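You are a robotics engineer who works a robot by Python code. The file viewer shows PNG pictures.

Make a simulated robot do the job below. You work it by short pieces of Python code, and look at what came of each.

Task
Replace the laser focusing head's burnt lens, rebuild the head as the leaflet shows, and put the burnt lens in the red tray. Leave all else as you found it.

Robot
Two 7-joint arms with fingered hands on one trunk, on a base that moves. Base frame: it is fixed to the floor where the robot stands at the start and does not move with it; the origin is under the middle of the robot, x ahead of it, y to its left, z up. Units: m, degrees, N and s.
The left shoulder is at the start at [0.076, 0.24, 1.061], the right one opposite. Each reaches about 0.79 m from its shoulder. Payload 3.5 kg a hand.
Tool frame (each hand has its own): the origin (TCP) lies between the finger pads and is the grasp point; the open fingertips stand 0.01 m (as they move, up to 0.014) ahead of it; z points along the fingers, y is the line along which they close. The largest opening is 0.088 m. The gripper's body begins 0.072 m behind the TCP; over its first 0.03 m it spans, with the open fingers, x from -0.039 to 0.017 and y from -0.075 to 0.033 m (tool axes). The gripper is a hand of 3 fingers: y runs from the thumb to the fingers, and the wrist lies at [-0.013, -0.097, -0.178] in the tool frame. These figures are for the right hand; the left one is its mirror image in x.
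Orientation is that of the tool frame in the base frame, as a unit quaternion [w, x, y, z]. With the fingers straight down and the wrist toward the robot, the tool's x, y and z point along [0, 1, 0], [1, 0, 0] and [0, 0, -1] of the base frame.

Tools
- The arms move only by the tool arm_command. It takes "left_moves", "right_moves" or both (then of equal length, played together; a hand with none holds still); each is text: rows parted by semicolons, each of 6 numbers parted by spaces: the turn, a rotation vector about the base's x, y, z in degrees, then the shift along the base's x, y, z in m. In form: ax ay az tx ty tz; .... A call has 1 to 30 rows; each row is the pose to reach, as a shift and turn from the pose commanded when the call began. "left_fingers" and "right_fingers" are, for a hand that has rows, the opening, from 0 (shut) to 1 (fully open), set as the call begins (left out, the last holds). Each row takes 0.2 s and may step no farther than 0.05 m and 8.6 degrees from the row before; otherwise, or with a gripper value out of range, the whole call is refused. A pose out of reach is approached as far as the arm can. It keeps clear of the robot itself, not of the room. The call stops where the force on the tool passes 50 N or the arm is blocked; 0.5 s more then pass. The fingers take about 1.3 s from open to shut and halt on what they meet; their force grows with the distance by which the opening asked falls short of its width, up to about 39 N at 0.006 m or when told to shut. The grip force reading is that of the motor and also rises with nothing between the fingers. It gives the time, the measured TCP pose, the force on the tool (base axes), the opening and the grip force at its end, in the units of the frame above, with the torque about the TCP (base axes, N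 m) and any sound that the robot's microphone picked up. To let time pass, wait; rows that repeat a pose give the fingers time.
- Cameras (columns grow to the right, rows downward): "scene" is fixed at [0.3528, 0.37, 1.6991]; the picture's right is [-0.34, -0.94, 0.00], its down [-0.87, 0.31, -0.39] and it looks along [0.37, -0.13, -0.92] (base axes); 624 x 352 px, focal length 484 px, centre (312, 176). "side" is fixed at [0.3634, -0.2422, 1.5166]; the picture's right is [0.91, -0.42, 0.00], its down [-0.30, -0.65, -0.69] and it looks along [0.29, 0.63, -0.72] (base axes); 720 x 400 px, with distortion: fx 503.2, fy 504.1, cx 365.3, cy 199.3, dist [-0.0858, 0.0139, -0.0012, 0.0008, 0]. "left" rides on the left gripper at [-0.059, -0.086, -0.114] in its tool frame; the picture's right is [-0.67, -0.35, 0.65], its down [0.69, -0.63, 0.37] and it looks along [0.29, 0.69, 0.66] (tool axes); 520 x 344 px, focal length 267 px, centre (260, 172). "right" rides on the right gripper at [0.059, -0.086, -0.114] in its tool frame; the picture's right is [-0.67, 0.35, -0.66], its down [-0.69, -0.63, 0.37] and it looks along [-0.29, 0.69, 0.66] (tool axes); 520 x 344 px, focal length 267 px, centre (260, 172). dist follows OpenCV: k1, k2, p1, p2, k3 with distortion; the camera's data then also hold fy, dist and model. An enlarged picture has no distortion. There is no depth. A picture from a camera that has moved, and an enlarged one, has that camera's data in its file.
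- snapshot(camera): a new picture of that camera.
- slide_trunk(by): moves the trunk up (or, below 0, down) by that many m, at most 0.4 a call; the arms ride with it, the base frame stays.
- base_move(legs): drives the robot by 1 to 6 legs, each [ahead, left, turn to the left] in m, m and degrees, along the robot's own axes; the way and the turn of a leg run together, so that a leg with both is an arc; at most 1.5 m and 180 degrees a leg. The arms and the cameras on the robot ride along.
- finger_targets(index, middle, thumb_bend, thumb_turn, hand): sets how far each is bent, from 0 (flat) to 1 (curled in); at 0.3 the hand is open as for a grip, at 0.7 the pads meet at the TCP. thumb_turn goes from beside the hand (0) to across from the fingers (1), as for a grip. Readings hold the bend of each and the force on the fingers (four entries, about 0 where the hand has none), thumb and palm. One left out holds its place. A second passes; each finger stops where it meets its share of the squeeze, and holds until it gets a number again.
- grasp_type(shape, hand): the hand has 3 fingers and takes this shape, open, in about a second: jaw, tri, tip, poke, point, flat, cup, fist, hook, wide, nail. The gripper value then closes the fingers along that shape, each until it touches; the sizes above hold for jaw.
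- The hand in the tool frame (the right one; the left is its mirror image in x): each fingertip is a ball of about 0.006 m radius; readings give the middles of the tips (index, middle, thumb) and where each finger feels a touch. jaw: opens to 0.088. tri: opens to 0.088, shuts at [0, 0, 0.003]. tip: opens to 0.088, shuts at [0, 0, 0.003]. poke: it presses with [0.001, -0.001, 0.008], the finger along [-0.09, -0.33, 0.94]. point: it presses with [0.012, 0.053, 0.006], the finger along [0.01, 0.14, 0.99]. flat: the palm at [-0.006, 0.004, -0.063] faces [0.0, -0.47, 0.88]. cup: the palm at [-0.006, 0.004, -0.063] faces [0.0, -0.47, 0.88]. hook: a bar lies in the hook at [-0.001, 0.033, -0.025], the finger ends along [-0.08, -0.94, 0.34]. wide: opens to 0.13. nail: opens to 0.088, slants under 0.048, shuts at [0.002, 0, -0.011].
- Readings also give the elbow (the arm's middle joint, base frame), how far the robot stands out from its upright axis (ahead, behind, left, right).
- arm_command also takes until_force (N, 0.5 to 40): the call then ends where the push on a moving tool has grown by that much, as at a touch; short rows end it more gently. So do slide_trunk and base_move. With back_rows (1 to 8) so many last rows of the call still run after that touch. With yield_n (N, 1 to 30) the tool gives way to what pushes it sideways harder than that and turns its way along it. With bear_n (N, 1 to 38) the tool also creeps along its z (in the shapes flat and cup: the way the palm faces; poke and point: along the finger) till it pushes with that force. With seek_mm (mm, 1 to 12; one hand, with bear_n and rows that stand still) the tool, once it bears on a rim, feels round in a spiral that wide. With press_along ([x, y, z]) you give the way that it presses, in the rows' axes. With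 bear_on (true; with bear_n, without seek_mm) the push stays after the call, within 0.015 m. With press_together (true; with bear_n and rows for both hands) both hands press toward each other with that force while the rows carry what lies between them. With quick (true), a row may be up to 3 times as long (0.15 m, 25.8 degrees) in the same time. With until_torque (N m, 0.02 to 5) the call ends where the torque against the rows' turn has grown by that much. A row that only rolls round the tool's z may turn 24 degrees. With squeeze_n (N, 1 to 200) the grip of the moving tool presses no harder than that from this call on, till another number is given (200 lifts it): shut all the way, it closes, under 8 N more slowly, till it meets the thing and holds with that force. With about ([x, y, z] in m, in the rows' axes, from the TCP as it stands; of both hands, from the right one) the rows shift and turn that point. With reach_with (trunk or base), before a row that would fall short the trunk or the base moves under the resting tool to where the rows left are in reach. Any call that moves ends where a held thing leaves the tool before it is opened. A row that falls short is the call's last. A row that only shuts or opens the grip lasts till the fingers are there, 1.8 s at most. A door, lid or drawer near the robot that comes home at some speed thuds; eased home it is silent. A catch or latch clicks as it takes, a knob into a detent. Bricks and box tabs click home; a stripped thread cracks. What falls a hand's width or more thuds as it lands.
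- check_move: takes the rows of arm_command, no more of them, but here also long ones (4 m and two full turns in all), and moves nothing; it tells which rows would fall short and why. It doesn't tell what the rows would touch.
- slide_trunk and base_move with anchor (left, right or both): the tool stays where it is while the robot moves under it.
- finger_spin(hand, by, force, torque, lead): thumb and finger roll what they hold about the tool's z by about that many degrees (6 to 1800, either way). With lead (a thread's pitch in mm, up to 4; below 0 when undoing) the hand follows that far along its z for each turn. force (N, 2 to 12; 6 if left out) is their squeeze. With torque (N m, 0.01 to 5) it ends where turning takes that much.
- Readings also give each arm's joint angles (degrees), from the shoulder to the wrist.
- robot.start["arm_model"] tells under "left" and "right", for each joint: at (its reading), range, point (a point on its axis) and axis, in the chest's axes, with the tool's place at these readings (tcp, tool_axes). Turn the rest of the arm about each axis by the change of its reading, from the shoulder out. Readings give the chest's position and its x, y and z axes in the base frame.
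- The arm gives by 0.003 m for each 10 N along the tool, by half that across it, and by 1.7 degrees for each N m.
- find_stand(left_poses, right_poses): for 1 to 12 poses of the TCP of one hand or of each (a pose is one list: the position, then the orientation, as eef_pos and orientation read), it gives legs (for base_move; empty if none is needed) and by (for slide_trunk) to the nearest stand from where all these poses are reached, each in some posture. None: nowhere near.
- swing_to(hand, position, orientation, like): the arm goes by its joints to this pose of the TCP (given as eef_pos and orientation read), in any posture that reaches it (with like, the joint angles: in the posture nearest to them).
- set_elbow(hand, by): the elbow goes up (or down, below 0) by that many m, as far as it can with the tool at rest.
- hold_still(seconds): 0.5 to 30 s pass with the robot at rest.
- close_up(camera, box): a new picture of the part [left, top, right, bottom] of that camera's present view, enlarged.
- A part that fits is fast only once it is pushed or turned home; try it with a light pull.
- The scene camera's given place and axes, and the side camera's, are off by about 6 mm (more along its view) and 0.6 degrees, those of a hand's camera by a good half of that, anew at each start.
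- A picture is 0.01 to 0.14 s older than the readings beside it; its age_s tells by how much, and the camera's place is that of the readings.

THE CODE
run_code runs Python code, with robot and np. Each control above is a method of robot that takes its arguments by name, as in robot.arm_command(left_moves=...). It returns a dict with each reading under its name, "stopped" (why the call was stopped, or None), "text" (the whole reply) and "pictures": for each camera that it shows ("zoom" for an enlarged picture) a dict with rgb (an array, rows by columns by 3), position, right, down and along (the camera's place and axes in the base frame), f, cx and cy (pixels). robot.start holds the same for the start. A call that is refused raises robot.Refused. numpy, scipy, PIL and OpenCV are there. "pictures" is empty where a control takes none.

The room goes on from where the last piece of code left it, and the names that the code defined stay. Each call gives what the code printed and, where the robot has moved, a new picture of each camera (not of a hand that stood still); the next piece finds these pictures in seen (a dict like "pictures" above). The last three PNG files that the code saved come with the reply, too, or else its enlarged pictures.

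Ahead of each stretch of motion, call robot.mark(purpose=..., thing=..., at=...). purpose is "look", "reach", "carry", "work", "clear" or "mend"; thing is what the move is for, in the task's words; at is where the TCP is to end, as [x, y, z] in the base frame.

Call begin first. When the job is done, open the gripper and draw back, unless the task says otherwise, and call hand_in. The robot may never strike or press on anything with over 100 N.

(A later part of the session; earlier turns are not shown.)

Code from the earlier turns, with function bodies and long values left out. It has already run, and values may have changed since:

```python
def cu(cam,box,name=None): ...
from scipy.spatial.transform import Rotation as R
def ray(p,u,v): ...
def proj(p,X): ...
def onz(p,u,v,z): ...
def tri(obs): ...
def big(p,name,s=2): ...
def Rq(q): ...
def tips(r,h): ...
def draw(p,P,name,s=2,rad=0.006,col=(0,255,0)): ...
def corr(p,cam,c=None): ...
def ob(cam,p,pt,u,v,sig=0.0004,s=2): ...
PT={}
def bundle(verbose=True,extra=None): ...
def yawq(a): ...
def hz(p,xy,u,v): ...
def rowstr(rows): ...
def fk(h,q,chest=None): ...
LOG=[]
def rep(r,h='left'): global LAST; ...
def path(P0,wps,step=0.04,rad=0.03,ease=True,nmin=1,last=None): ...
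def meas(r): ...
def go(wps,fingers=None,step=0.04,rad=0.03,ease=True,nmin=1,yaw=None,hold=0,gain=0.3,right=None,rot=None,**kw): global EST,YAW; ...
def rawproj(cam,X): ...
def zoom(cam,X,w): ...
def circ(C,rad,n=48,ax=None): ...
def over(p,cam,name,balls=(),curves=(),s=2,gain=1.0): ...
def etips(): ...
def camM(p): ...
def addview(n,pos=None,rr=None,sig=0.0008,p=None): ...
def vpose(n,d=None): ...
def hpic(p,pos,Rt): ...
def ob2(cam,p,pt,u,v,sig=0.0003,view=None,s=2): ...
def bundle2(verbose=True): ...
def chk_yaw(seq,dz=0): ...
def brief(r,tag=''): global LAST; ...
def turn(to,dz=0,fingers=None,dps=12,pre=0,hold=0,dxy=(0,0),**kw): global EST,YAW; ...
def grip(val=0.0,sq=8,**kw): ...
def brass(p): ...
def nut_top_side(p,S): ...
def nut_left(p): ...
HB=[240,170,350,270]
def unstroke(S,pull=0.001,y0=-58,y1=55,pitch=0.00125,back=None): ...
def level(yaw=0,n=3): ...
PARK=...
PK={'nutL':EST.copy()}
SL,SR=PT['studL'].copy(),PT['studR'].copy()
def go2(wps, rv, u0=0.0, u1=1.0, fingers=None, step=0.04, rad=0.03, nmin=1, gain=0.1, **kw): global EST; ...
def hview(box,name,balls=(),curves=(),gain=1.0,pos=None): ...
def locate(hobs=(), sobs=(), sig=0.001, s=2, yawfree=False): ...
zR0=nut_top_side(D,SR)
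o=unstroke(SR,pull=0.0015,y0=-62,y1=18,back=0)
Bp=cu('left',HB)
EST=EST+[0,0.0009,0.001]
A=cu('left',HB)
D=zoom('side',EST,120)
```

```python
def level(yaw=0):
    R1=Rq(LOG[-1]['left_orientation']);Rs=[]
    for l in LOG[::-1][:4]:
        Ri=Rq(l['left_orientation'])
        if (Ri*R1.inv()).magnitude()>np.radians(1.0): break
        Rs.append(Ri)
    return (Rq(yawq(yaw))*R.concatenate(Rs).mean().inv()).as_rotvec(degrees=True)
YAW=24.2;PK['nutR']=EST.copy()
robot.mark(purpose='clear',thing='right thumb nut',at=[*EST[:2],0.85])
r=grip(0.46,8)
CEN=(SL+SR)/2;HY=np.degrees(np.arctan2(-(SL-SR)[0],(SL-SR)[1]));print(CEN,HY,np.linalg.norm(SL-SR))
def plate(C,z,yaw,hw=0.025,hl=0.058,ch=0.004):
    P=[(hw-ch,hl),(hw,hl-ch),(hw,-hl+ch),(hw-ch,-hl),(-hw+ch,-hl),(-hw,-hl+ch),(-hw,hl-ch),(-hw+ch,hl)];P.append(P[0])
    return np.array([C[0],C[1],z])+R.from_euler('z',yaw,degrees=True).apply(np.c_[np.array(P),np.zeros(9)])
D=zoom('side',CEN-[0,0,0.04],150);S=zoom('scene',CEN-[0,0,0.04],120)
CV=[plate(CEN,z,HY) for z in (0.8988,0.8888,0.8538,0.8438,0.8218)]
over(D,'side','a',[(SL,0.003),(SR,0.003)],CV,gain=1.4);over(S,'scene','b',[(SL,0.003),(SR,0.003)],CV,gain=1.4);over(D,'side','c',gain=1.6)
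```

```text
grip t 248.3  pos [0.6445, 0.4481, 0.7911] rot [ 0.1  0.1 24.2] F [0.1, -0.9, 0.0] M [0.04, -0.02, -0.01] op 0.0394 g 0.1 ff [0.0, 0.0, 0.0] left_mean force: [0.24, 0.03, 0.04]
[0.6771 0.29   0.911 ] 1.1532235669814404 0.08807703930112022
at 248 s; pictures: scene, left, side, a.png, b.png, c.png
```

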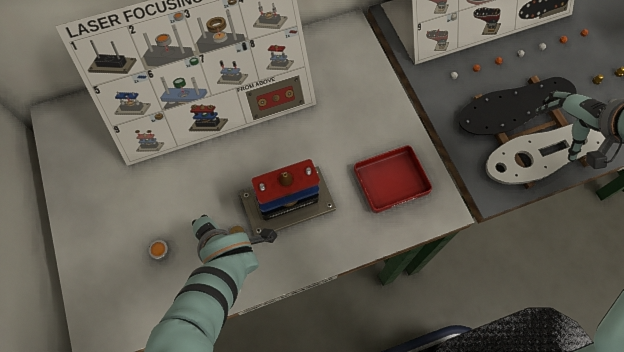

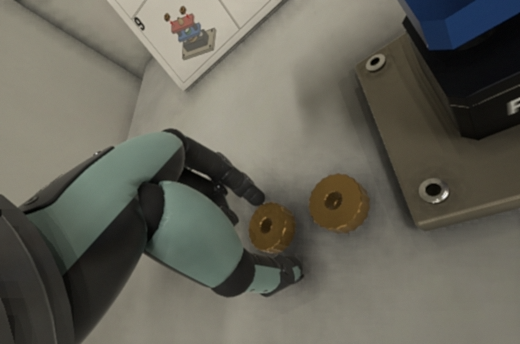

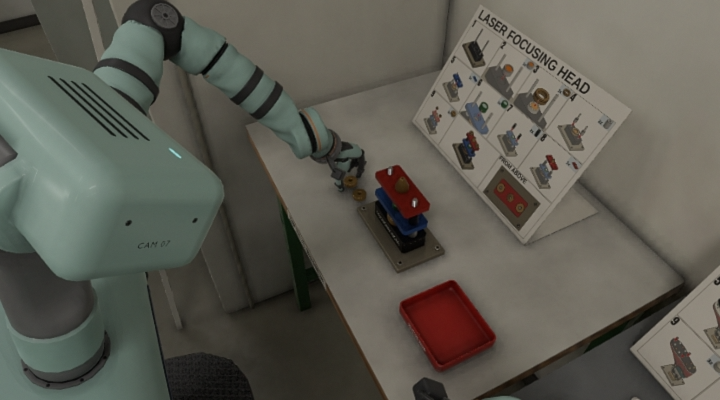

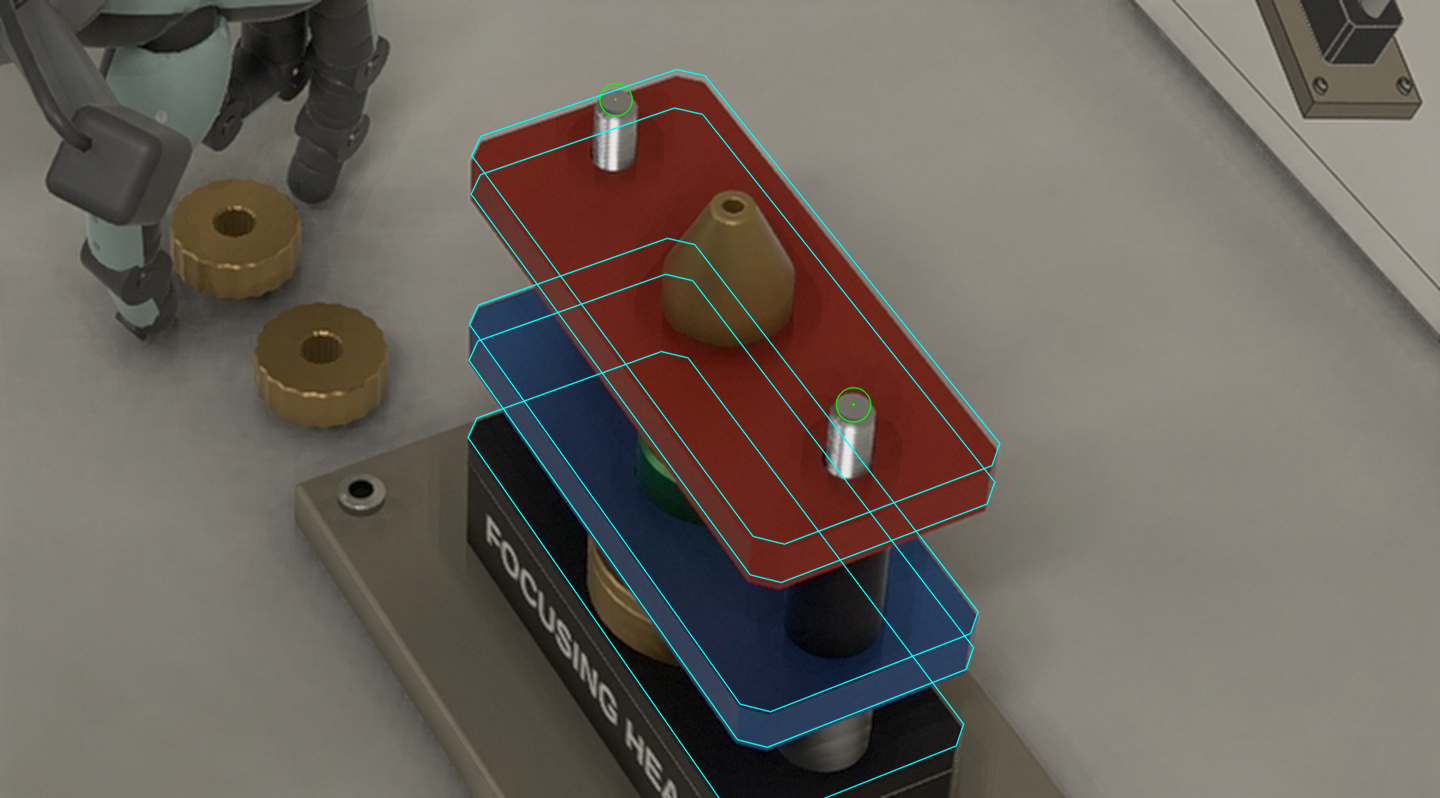

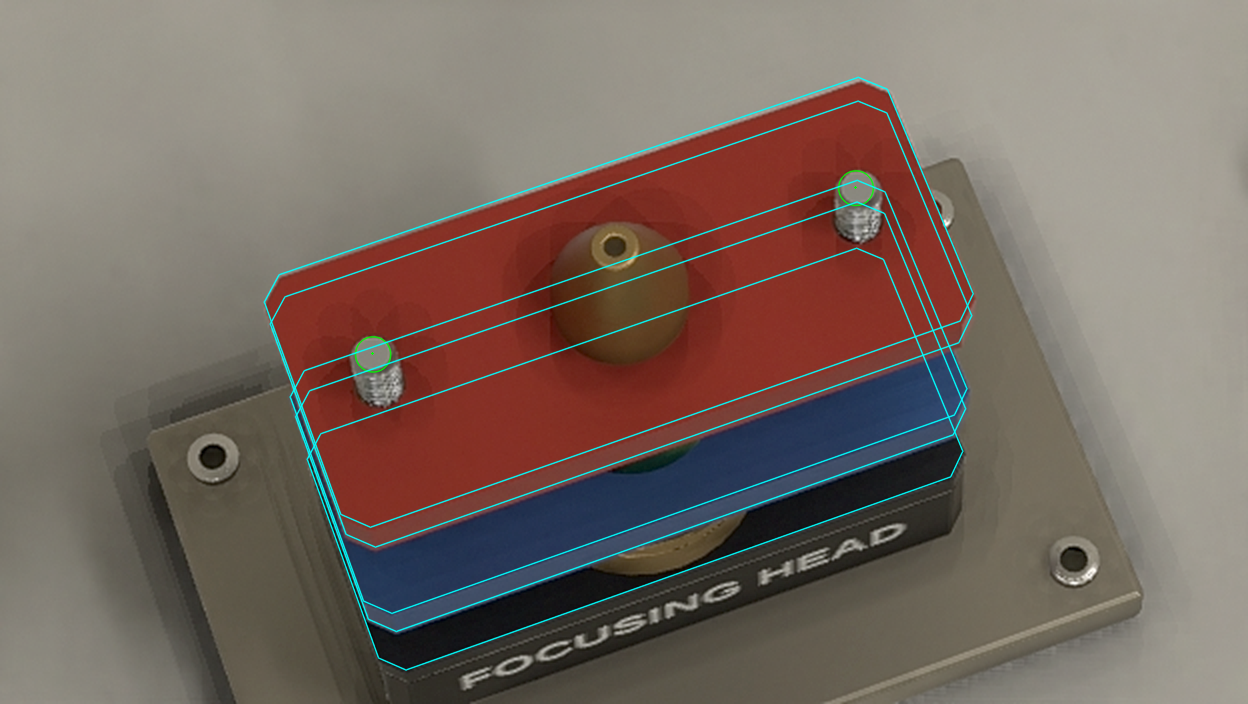

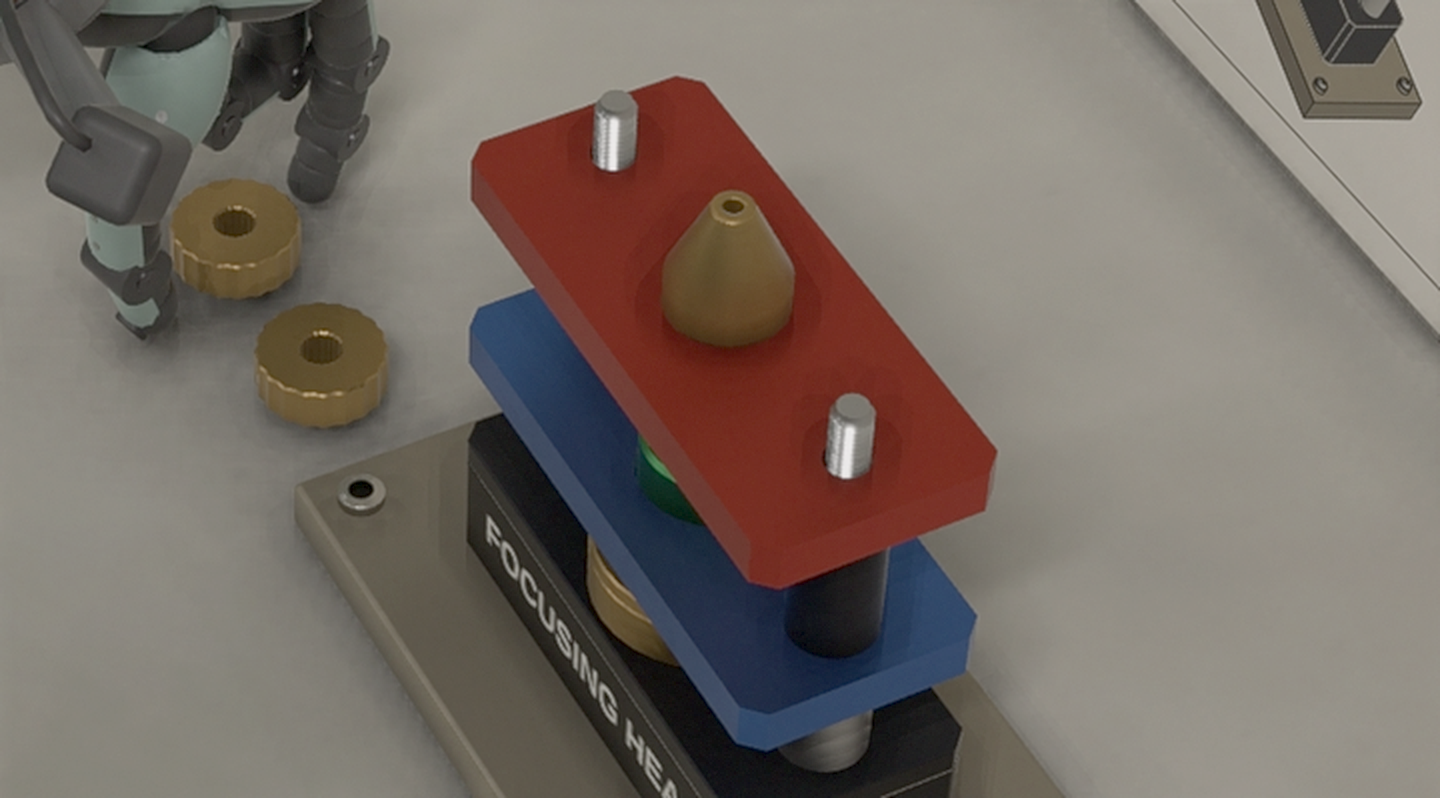

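```python
ZT=0.7828;ZRED=0.8873;ZBLUE=0.8431;ZBLK=0.8211
EST=EST+[0,0.0003,-0.0004]
robot.mark(purpose='reach',thing='red nozzle plate',at=[CEN[0],CEN[1],0.897])
r=go2([[*EST[:2],0.955],[CEN[0],CEN[1],0.955],[CEN[0],CEN[1],0.938]],level(HY),u0=0.15,u1=0.9,rad=[0.05,0.015],fingers=0.8,gain=0.25);YAW=HY
r=rep(robot.grasp_type(shape='jaw',hand='left'))
T=etips();B=[(t,0.006) for t in T]+[(SL,0.003),(SR,0.003),(PT['scrFR'],0.002)]
CV=[plate(CEN,ZRED+0.01,HY)]
q,A=hview([200,120,520,332],'a',B,CV);D=zoom('side',CEN+[0,0,0.01],130);over(D,'side','b',B,CV)
```

```text
t 251.2 stop: None pos [0.6756, 0.2892, 0.9383] rot [ 0.1 -0.2  1.5] F [0.3, 0.6, -0.2] M [0.04, -0.01, 0.01] open 0.0715 grip 0.2 ff [0.1, 0.0, 0.0, 0.1, 0.0, 0.1]
   tips [[0.0004, 0.0416, 0.0044], [0.0072, -0.0029, -0.0399], [0.0003, -0.0423, 0.003]] elbow [0.3657, 0.4559, 1.2293]
   >> left joints allow a turn about the tool's z of: [70.0, -40.0]
   target [0.6771 0.29   0.938 ] meas-target mm [-1.5 -0.8  0.3] EST [0.6767 0.2898 0.9381]
t 252.1 stop: None pos [0.6755, 0.2892, 0.9384] rot [ 0.1 -0.2  1.5] F [-0.4, -0.4, 0.0] M [0.0, -0.01, -0.03] open 0.0807 grip 0.1 ff [0.1, 0.1, 0.0, 0.0, 0.1, 0.0]
   tips [[-0.0048, 0.0472, 0.0029], [0.0099, 0.046, 0.0044], [0.0005, -0.0501, 0.001]] elbow [0.3657, 0.4559, 1.2293]
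at 252 s; pictures: scene, left, side, a.png, b.png
```

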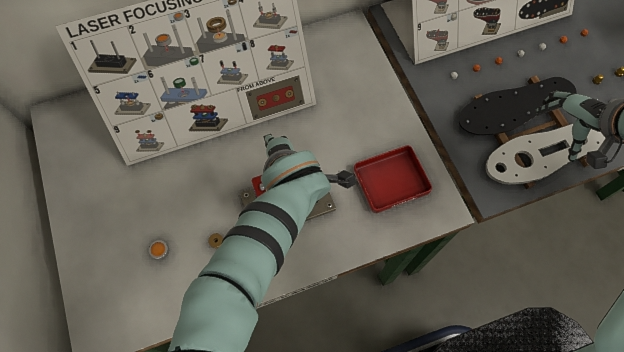

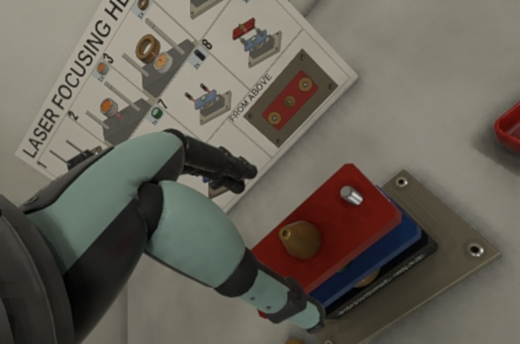

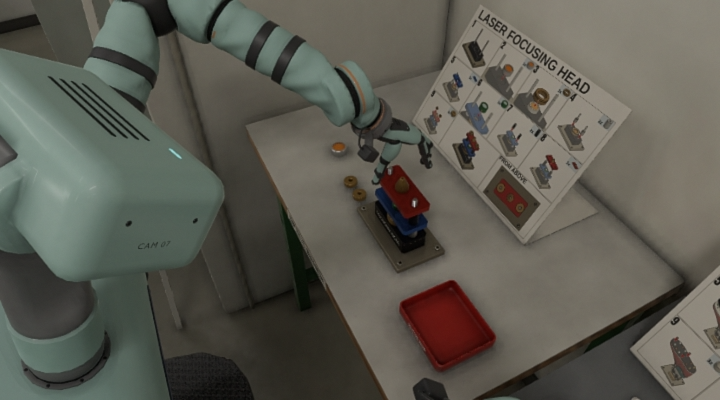

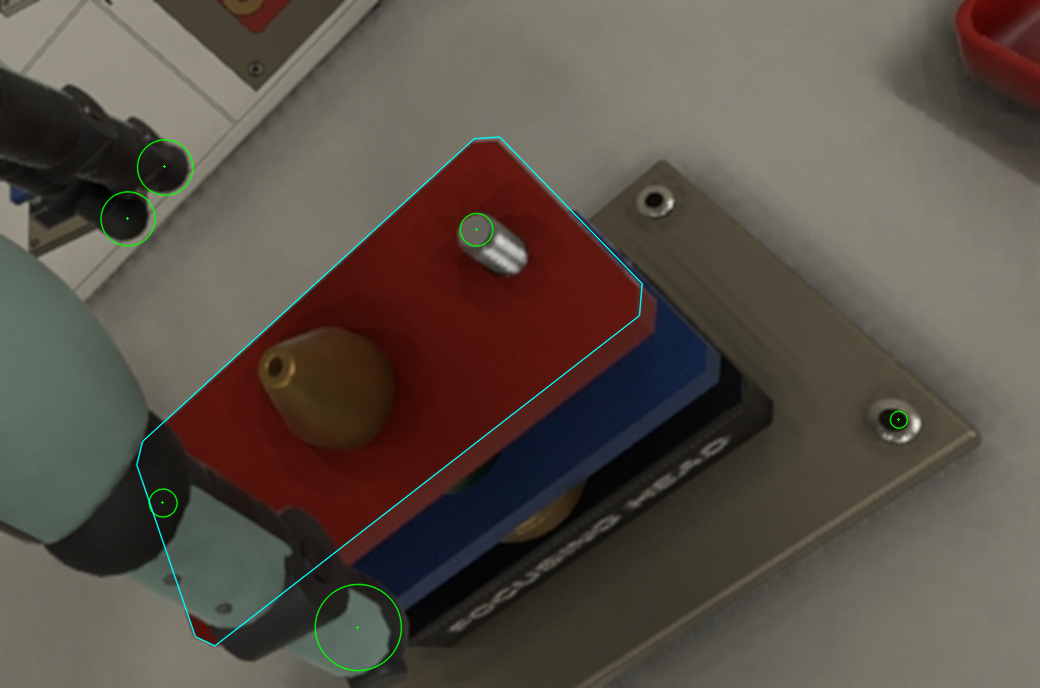

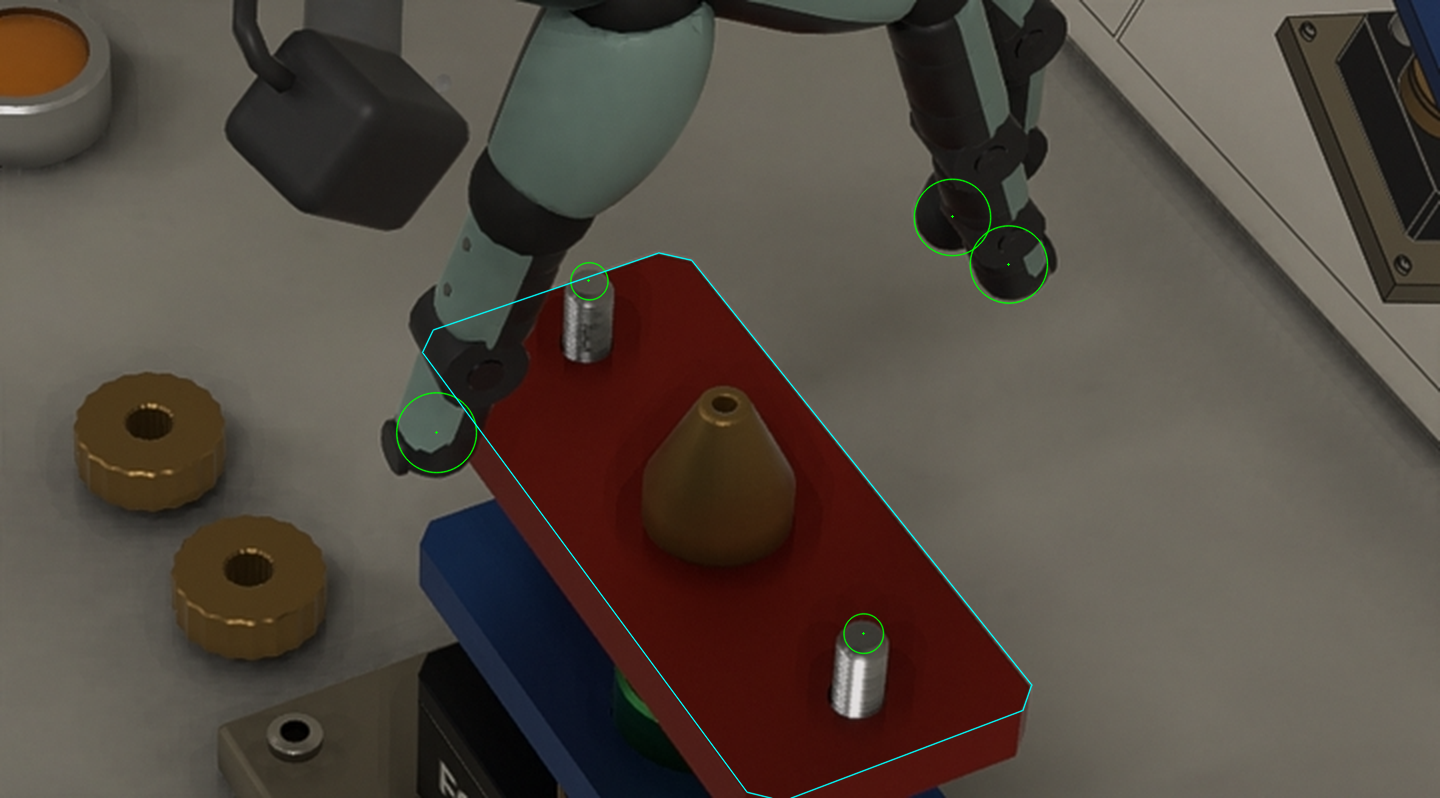

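```python
r=go([[CEN[0],CEN[1],ZRED+0.0098]],step=0.018,fingers=0.74,gain=0.15,rot=level(HY))
r=grip(0,16);print(r['left_fingertips'])
REF={}
WB=[200,120,520,332]
REF['red0']=(EST.copy(),cu('left',WB),zoom('side',CEN,130))
ok=0.04<r['left_opening']<0.056
if ok:
    robot.mark(purpose='carry',thing='red nozzle plate',at=[*PARK['red'],0.793])
    r=go([EST+[0,0,0.034]],step=0.009,gain=0.1)
    REF['red1']=(EST.copy(),cu('left',WB),zoom('side',CEN,130))
    big(REF['red0'][2],'a');big(REF['red1'][1],'b');big(REF['red1'][2],'c')
```

```text
t 253.4 stop: None pos [0.6784, 0.2889, 0.8976] rot [ 0.1 -0.1  1. ] F [0.5, -0.1, -0.2] M [-0.02, -0.04, -0.02] open 0.0712 grip 0.0 ff [0.0, 0.0, 0.0, 0.0, 0.0, 0.0]
   tips [[-0.0049, 0.04, 0.0043], [0.0089, 0.0381, 0.0032], [-0.0002, -0.0382, 0.0031]] elbow [0.3786, 0.455, 1.2206]
   >> left joints allow a turn about the tool's z of: [20.0, -30.0]
   target [0.6771 0.29   0.8971] meas-target mm [ 1.3 -1.1  0.5] EST [0.6773 0.2899 0.8972]
grip t 255.2  pos [0.6786, 0.289, 0.8977] rot [ 0.1 -0.1  1. ] F [0.8, 0.4, 1.3] M [0.0, 0.01, 0.03] op 0.0543 g 0.1 ff [0.0, 0.3, 0.1] left_mean force: [0.27, -0.1, -0.14]
[[-0.0056, 0.0328, 0.003], [0.0087, 0.029, 0.0032], [0.0009, -0.0333, 0.0035]]
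t 257.4 stop: None pos [0.6782, 0.2903, 0.9317] rot [ 0.1 -0.1  1. ] F [0.2, 0.6, -2.2] M [-0.02, -0.01, 0.02] open 0.0422 grip 16.2 ff [10.1, 5.7, 0.1, 0.0, 15.5, 0.0]
   tips [[-0.0046, 0.0264, 0.003], [0.0095, 0.0268, 0.0034], [0.0, -0.0305, 0.0022]] elbow [0.3672, 0.4572, 1.2327]
   >> left_touch: [[-0.0045, 0.0231, 0.0033], [0.0089, 0.0213, 0.0032], [0.0001, -0.0268, 0.0021]] | left joints allow a turn about the tool's z of: [70.0, -40.0]
   target [0.6773 0.2899 0.9312] meas-target mm [0.9 0.4 0.5] EST [0.6774 0.2899 0.9312]
at 257 s; pictures: scene, left, side, a.png, b.png, c.png
```

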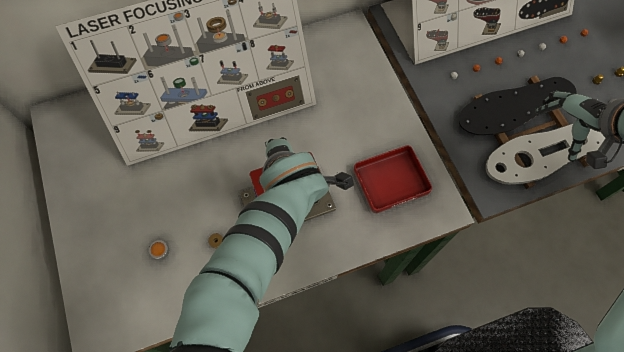

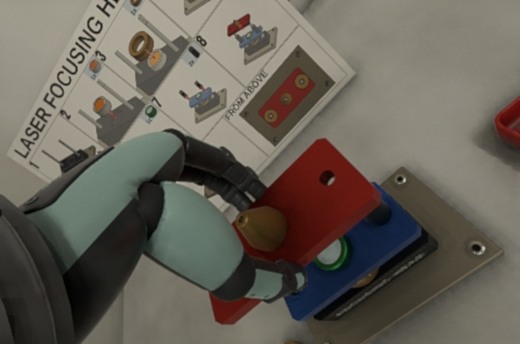

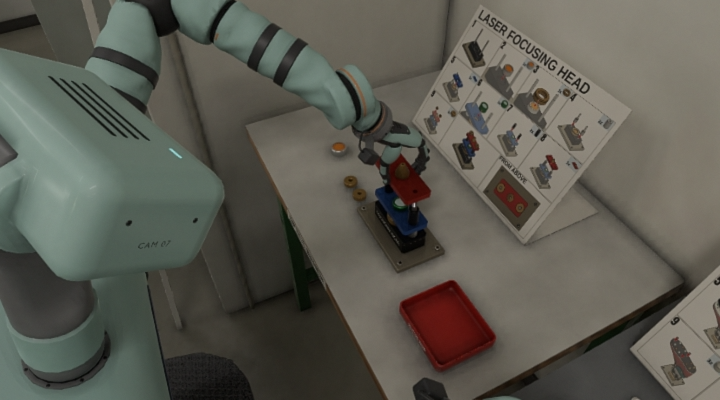

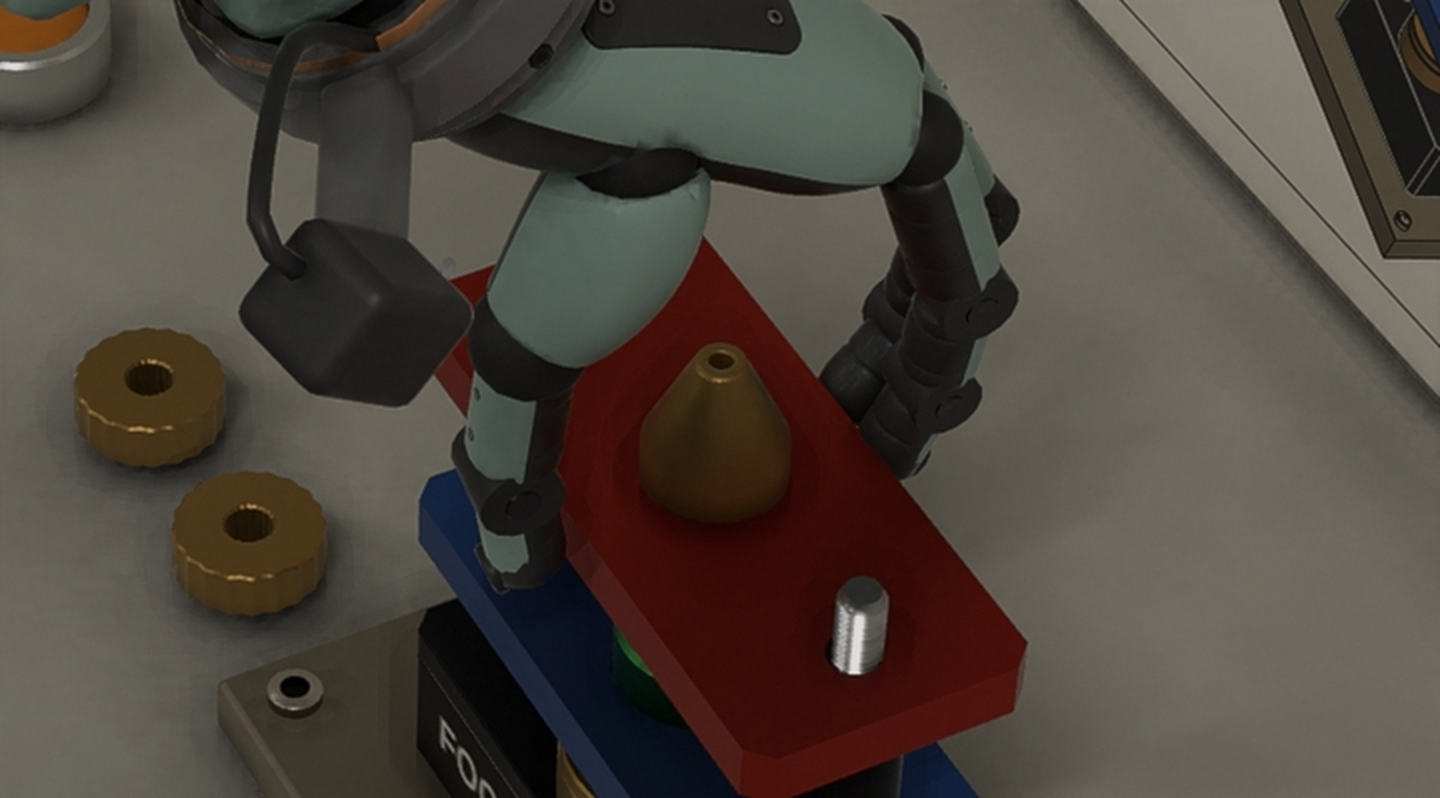

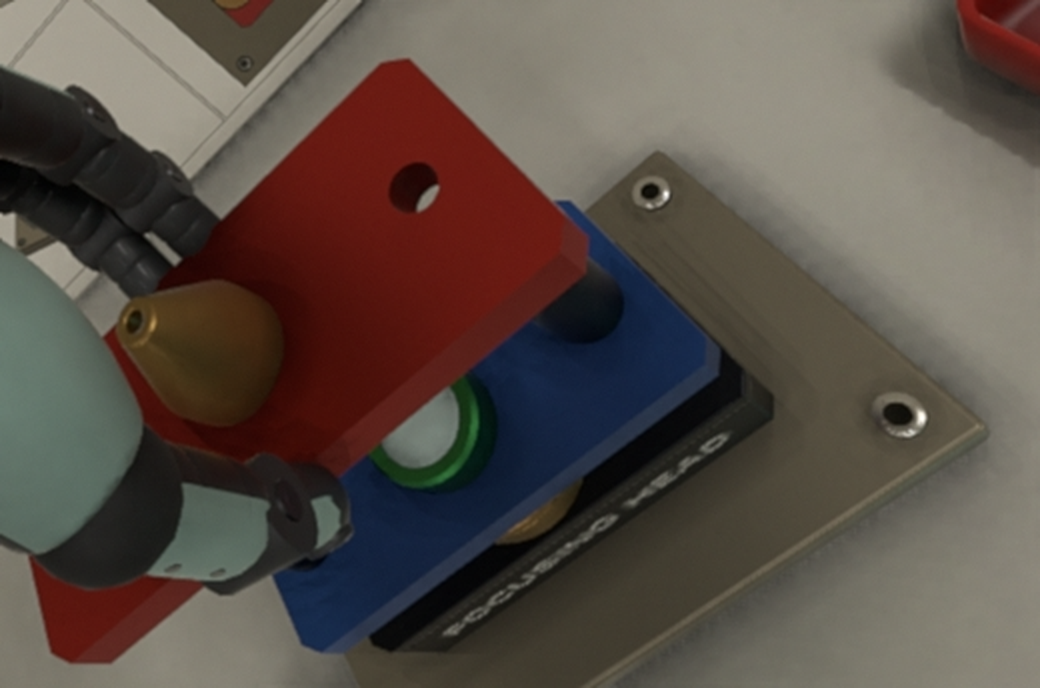

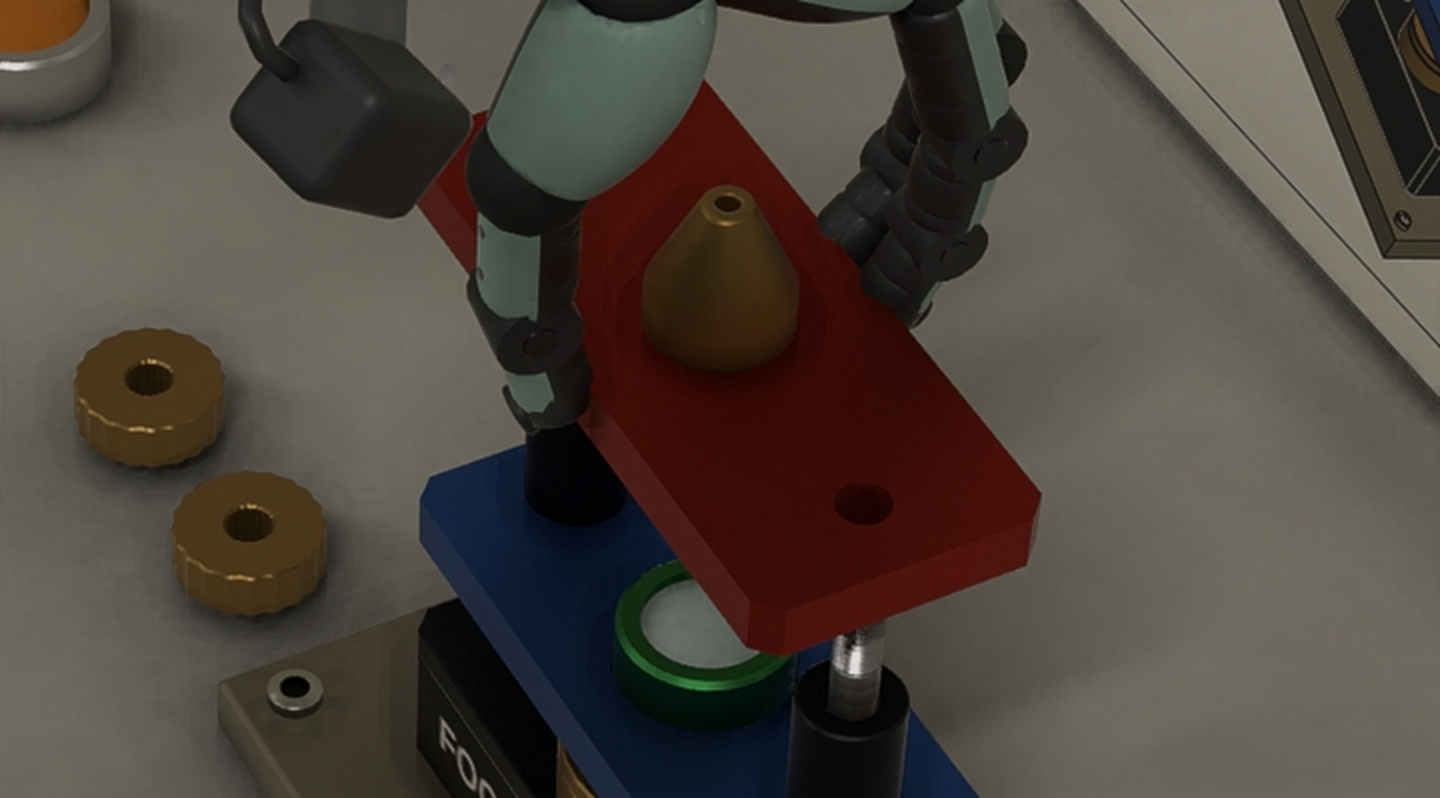

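```python
def grip(val=0.0,sq=8,wait=True,**kw):
    r=brief(robot.arm_command(left_moves='0 0 0 0 0 0',left_fingers=float(val),squeeze_n=sq,**kw),'grip')
    n=0
    while wait and val==0 and r['left_finger forces'][4]<0.55*sq and n<2:
        r=brief(robot.hold_still(seconds=0.5),'wait');n+=1
    return r
def touch(zmin,f=2,step=0.0015): return go([[*EST[:2],zmin]],step=step,ease=False,until_force=f)
r=go2([[0.655,0.335,0.945],[*PARK['red'],0.93],[*PARK['red'],0.799]],[0,0,0],rad=[0.03,0.07],step=0.035,gain=0.15)
r=touch(0.786,f=2.5)
A=cu('left',WB);D=zoom('side',EST,130);big(A,'a');big(D,'b')
```

```text
t 261.3 stop: None pos [0.5695, 0.5009, 0.7989] rot [0.1 0.2 1. ] F [0.2, 0.1, -2.6] M [-0.01, 0.02, -0.01] open 0.0418 grip 16.0 ff [9.5, 6.4, 0.0, 0.0, 15.9, 0.0]
   tips [[-0.0053, 0.0256, 0.0032], [0.0095, 0.0268, 0.0034], [0.0016, -0.0298, 0.0016]] elbow [0.2234, 0.5623, 1.1192]
   >> left_touch: [[-0.0051, 0.0209, 0.0024], [0.0093, 0.0237, 0.0024], [0.0006, -0.0273, 0.0016]] | left joints allow a turn about the tool's z of: [0.0, -80.0]
   target [0.57  0.5   0.799] meas-target mm [-0.5  0.9 -0.1] EST [0.5699 0.5001 0.799 ]
t 263.5 stop: stopped in row 8 (left hand): the force on the tool changed by as much as was asked; the commanded pose now lies on the row's line, as far along as the tool got pos [0.568, 0.5, 0.7906] rot [0.  0.2 1. ] F [0.0, -0.9, -1.6] M [-0.04, -0.02, 0.01] open 0.0421 grip 15.3 ff [9.9, 6.1, 0.0, 0.1, 16.0, 0.0]
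   tips [[-0.0044, 0.0256, 0.003], [0.0095, 0.0268, 0.0034], [-0.0006, -0.0315, 0.0023]] elbow [0.2305, 0.5622, 1.12]
   >> left_touch: [[-0.0052, 0.0225, 0.0028], [0.0088, 0.022, 0.0038], [0.0005, -0.0273, 0.0015]] | left joints allow a turn about the tool's z of: [0.0, -80.0] | stopped in row 8 (left hand): the force on the tool changed by as much as was asked; the commanded pose now lies on the row's line, as far along as the tool got
   target [0.5699 0.5001 0.786 ] meas-target mm [-1.9 -0.1  4.6] EST [0.5699 0.5001 0.7906]
at 264 s; pictures: scene, left, side, a.png, b.png
```

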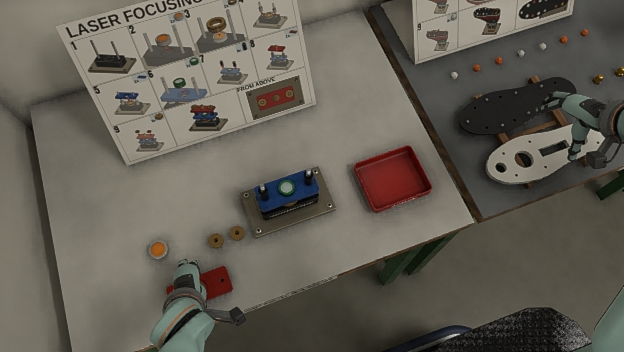

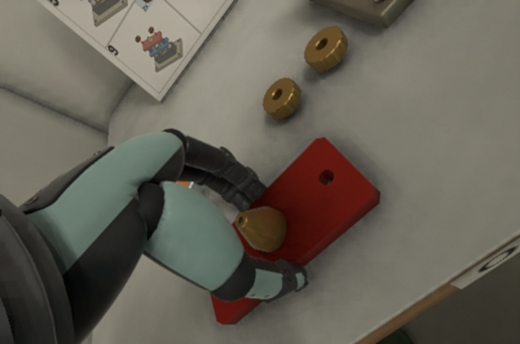

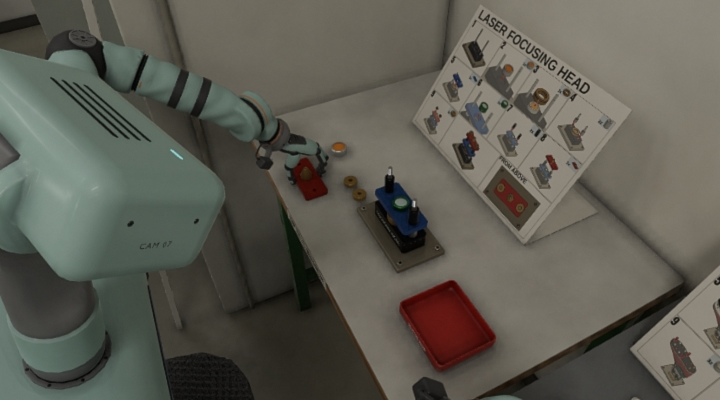

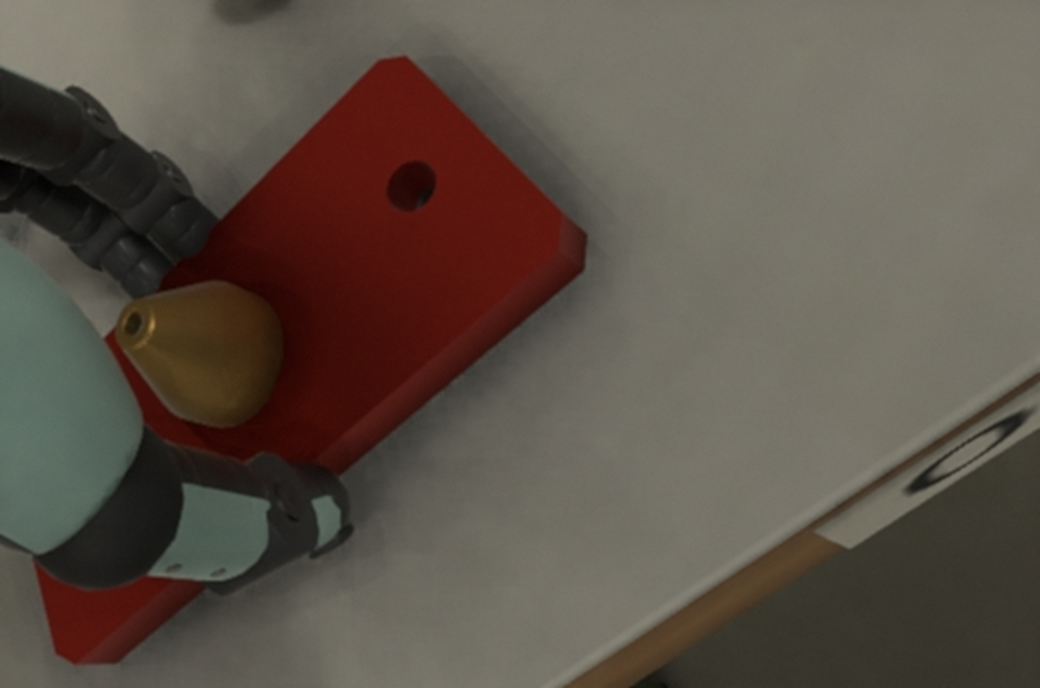

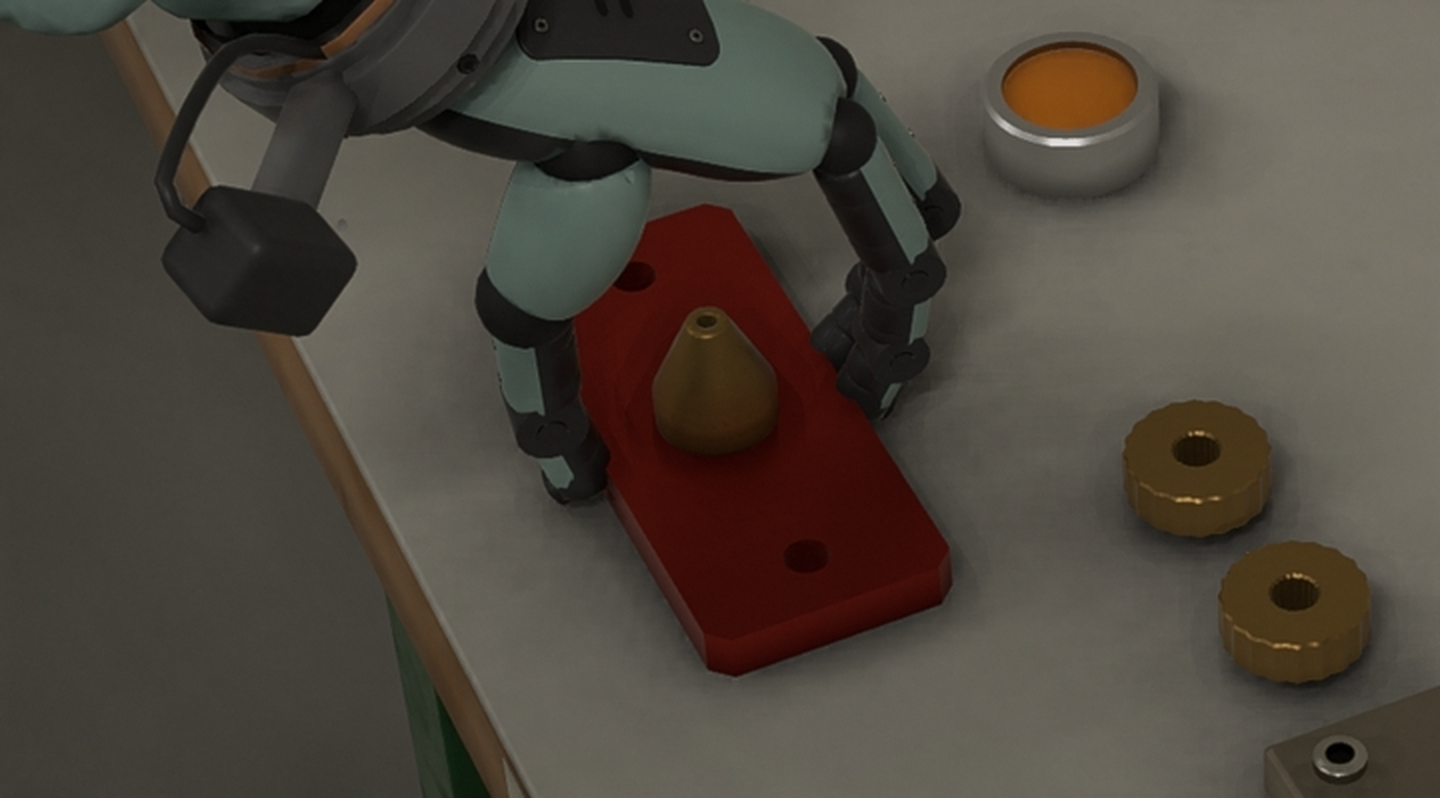

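```python
EST[2]=0.7913;PK['red']=EST.copy()
robot.mark(purpose='clear',thing='red nozzle plate',at=[*EST[:2],0.85])
r=grip(0.70,16)
REF['redpark']=(EST.copy(),cu('left',WB),zoom('side',EST,130))
robot.mark(purpose='reach',thing='left black spacer',at=[SL[0],SL[1]-0.002,0.880])
r=go2([[*EST[:2],0.88],[SL[0]-0.01,SL[1]+0.02,0.945],[SL[0],SL[1]-0.002,0.935]],[0,0,0],rad=[0.04,0.02],gain=0.2)
r=go([[SL[0]+0.0005,SL[1]-0.002,0.880]],step=0.02,fingers=0.30,gain=0.15)
T=etips();B=[(t,0.006) for t in T]+[(SL,0.003),(SR,0.003)]
CV=[circ([*s[:2],z],0.009) for s in (SL,SR) for z in (ZRED,ZBLUE+0.01)]
q,A=hview([200,130,400,290],'a',B,CV,gain=1.5);D=zoom('side',SL-[0,0,0.02],120);over(D,'side','b',B,CV,gain=1.5);big(REF['redpark'][2],'c')
```

```text
grip t 264.8  pos [0.5682, 0.5, 0.7904] rot [0.2 0.2 1. ] F [-1.6, 0.3, 0.1] M [0.01, 0.01, -0.02] op 0.063 g 0.0 ff [0.0, 0.4, 0.1] left_mean force: [0.12, -0.34, -0.73] | left_touch: [-, [0.0062, 0.0396, 0.0099], -]
t 267.4 stop: None pos [0.677, 0.3303, 0.9343] rot [0.1 0.2 1. ] F [0.5, -0.8, -0.2] M [-0.02, -0.03, 0.02] open 0.0614 grip 0.2 ff [0.1, 0.0, 0.0, 0.1, 0.1, 0.0]
   tips [[-0.005, 0.0367, 0.0024], [0.0098, 0.0374, 0.0035], [-0.0006, -0.0378, 0.0029]] elbow [0.3457, 0.4756, 1.226]
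   >> left joints allow a turn about the tool's z of: [70.0, -60.0]
   target [0.6762 0.3321 0.935 ] meas-target mm [ 0.8 -1.8 -0.7] EST [0.6764 0.3317 0.9349]
t 269.3 stop: None pos [0.6782, 0.3321, 0.8794] rot [0.1 0.2 1. ] F [-0.1, 0.1, 0.3] M [-0.04, 0.02, -0.02] open 0.0245 grip 0.0 ff [0.0, 0.0, 0.0, 0.1, 0.1, 0.1]
   tips [[-0.0049, 0.0199, 0.0035], [0.0088, 0.0189, 0.0032], [0.0003, -0.0196, 0.0027]] elbow [0.3677, 0.4689, 1.2142]
   >> left joints allow a turn about the tool's z of: [10.0, -50.0]
   target [0.6767 0.3321 0.88  ] meas-target mm [ 1.5  0.  -0.6] EST [0.6769 0.3321 0.8799]
at 269 s; pictures: scene, left, side, a.png, b.png, c.png
```

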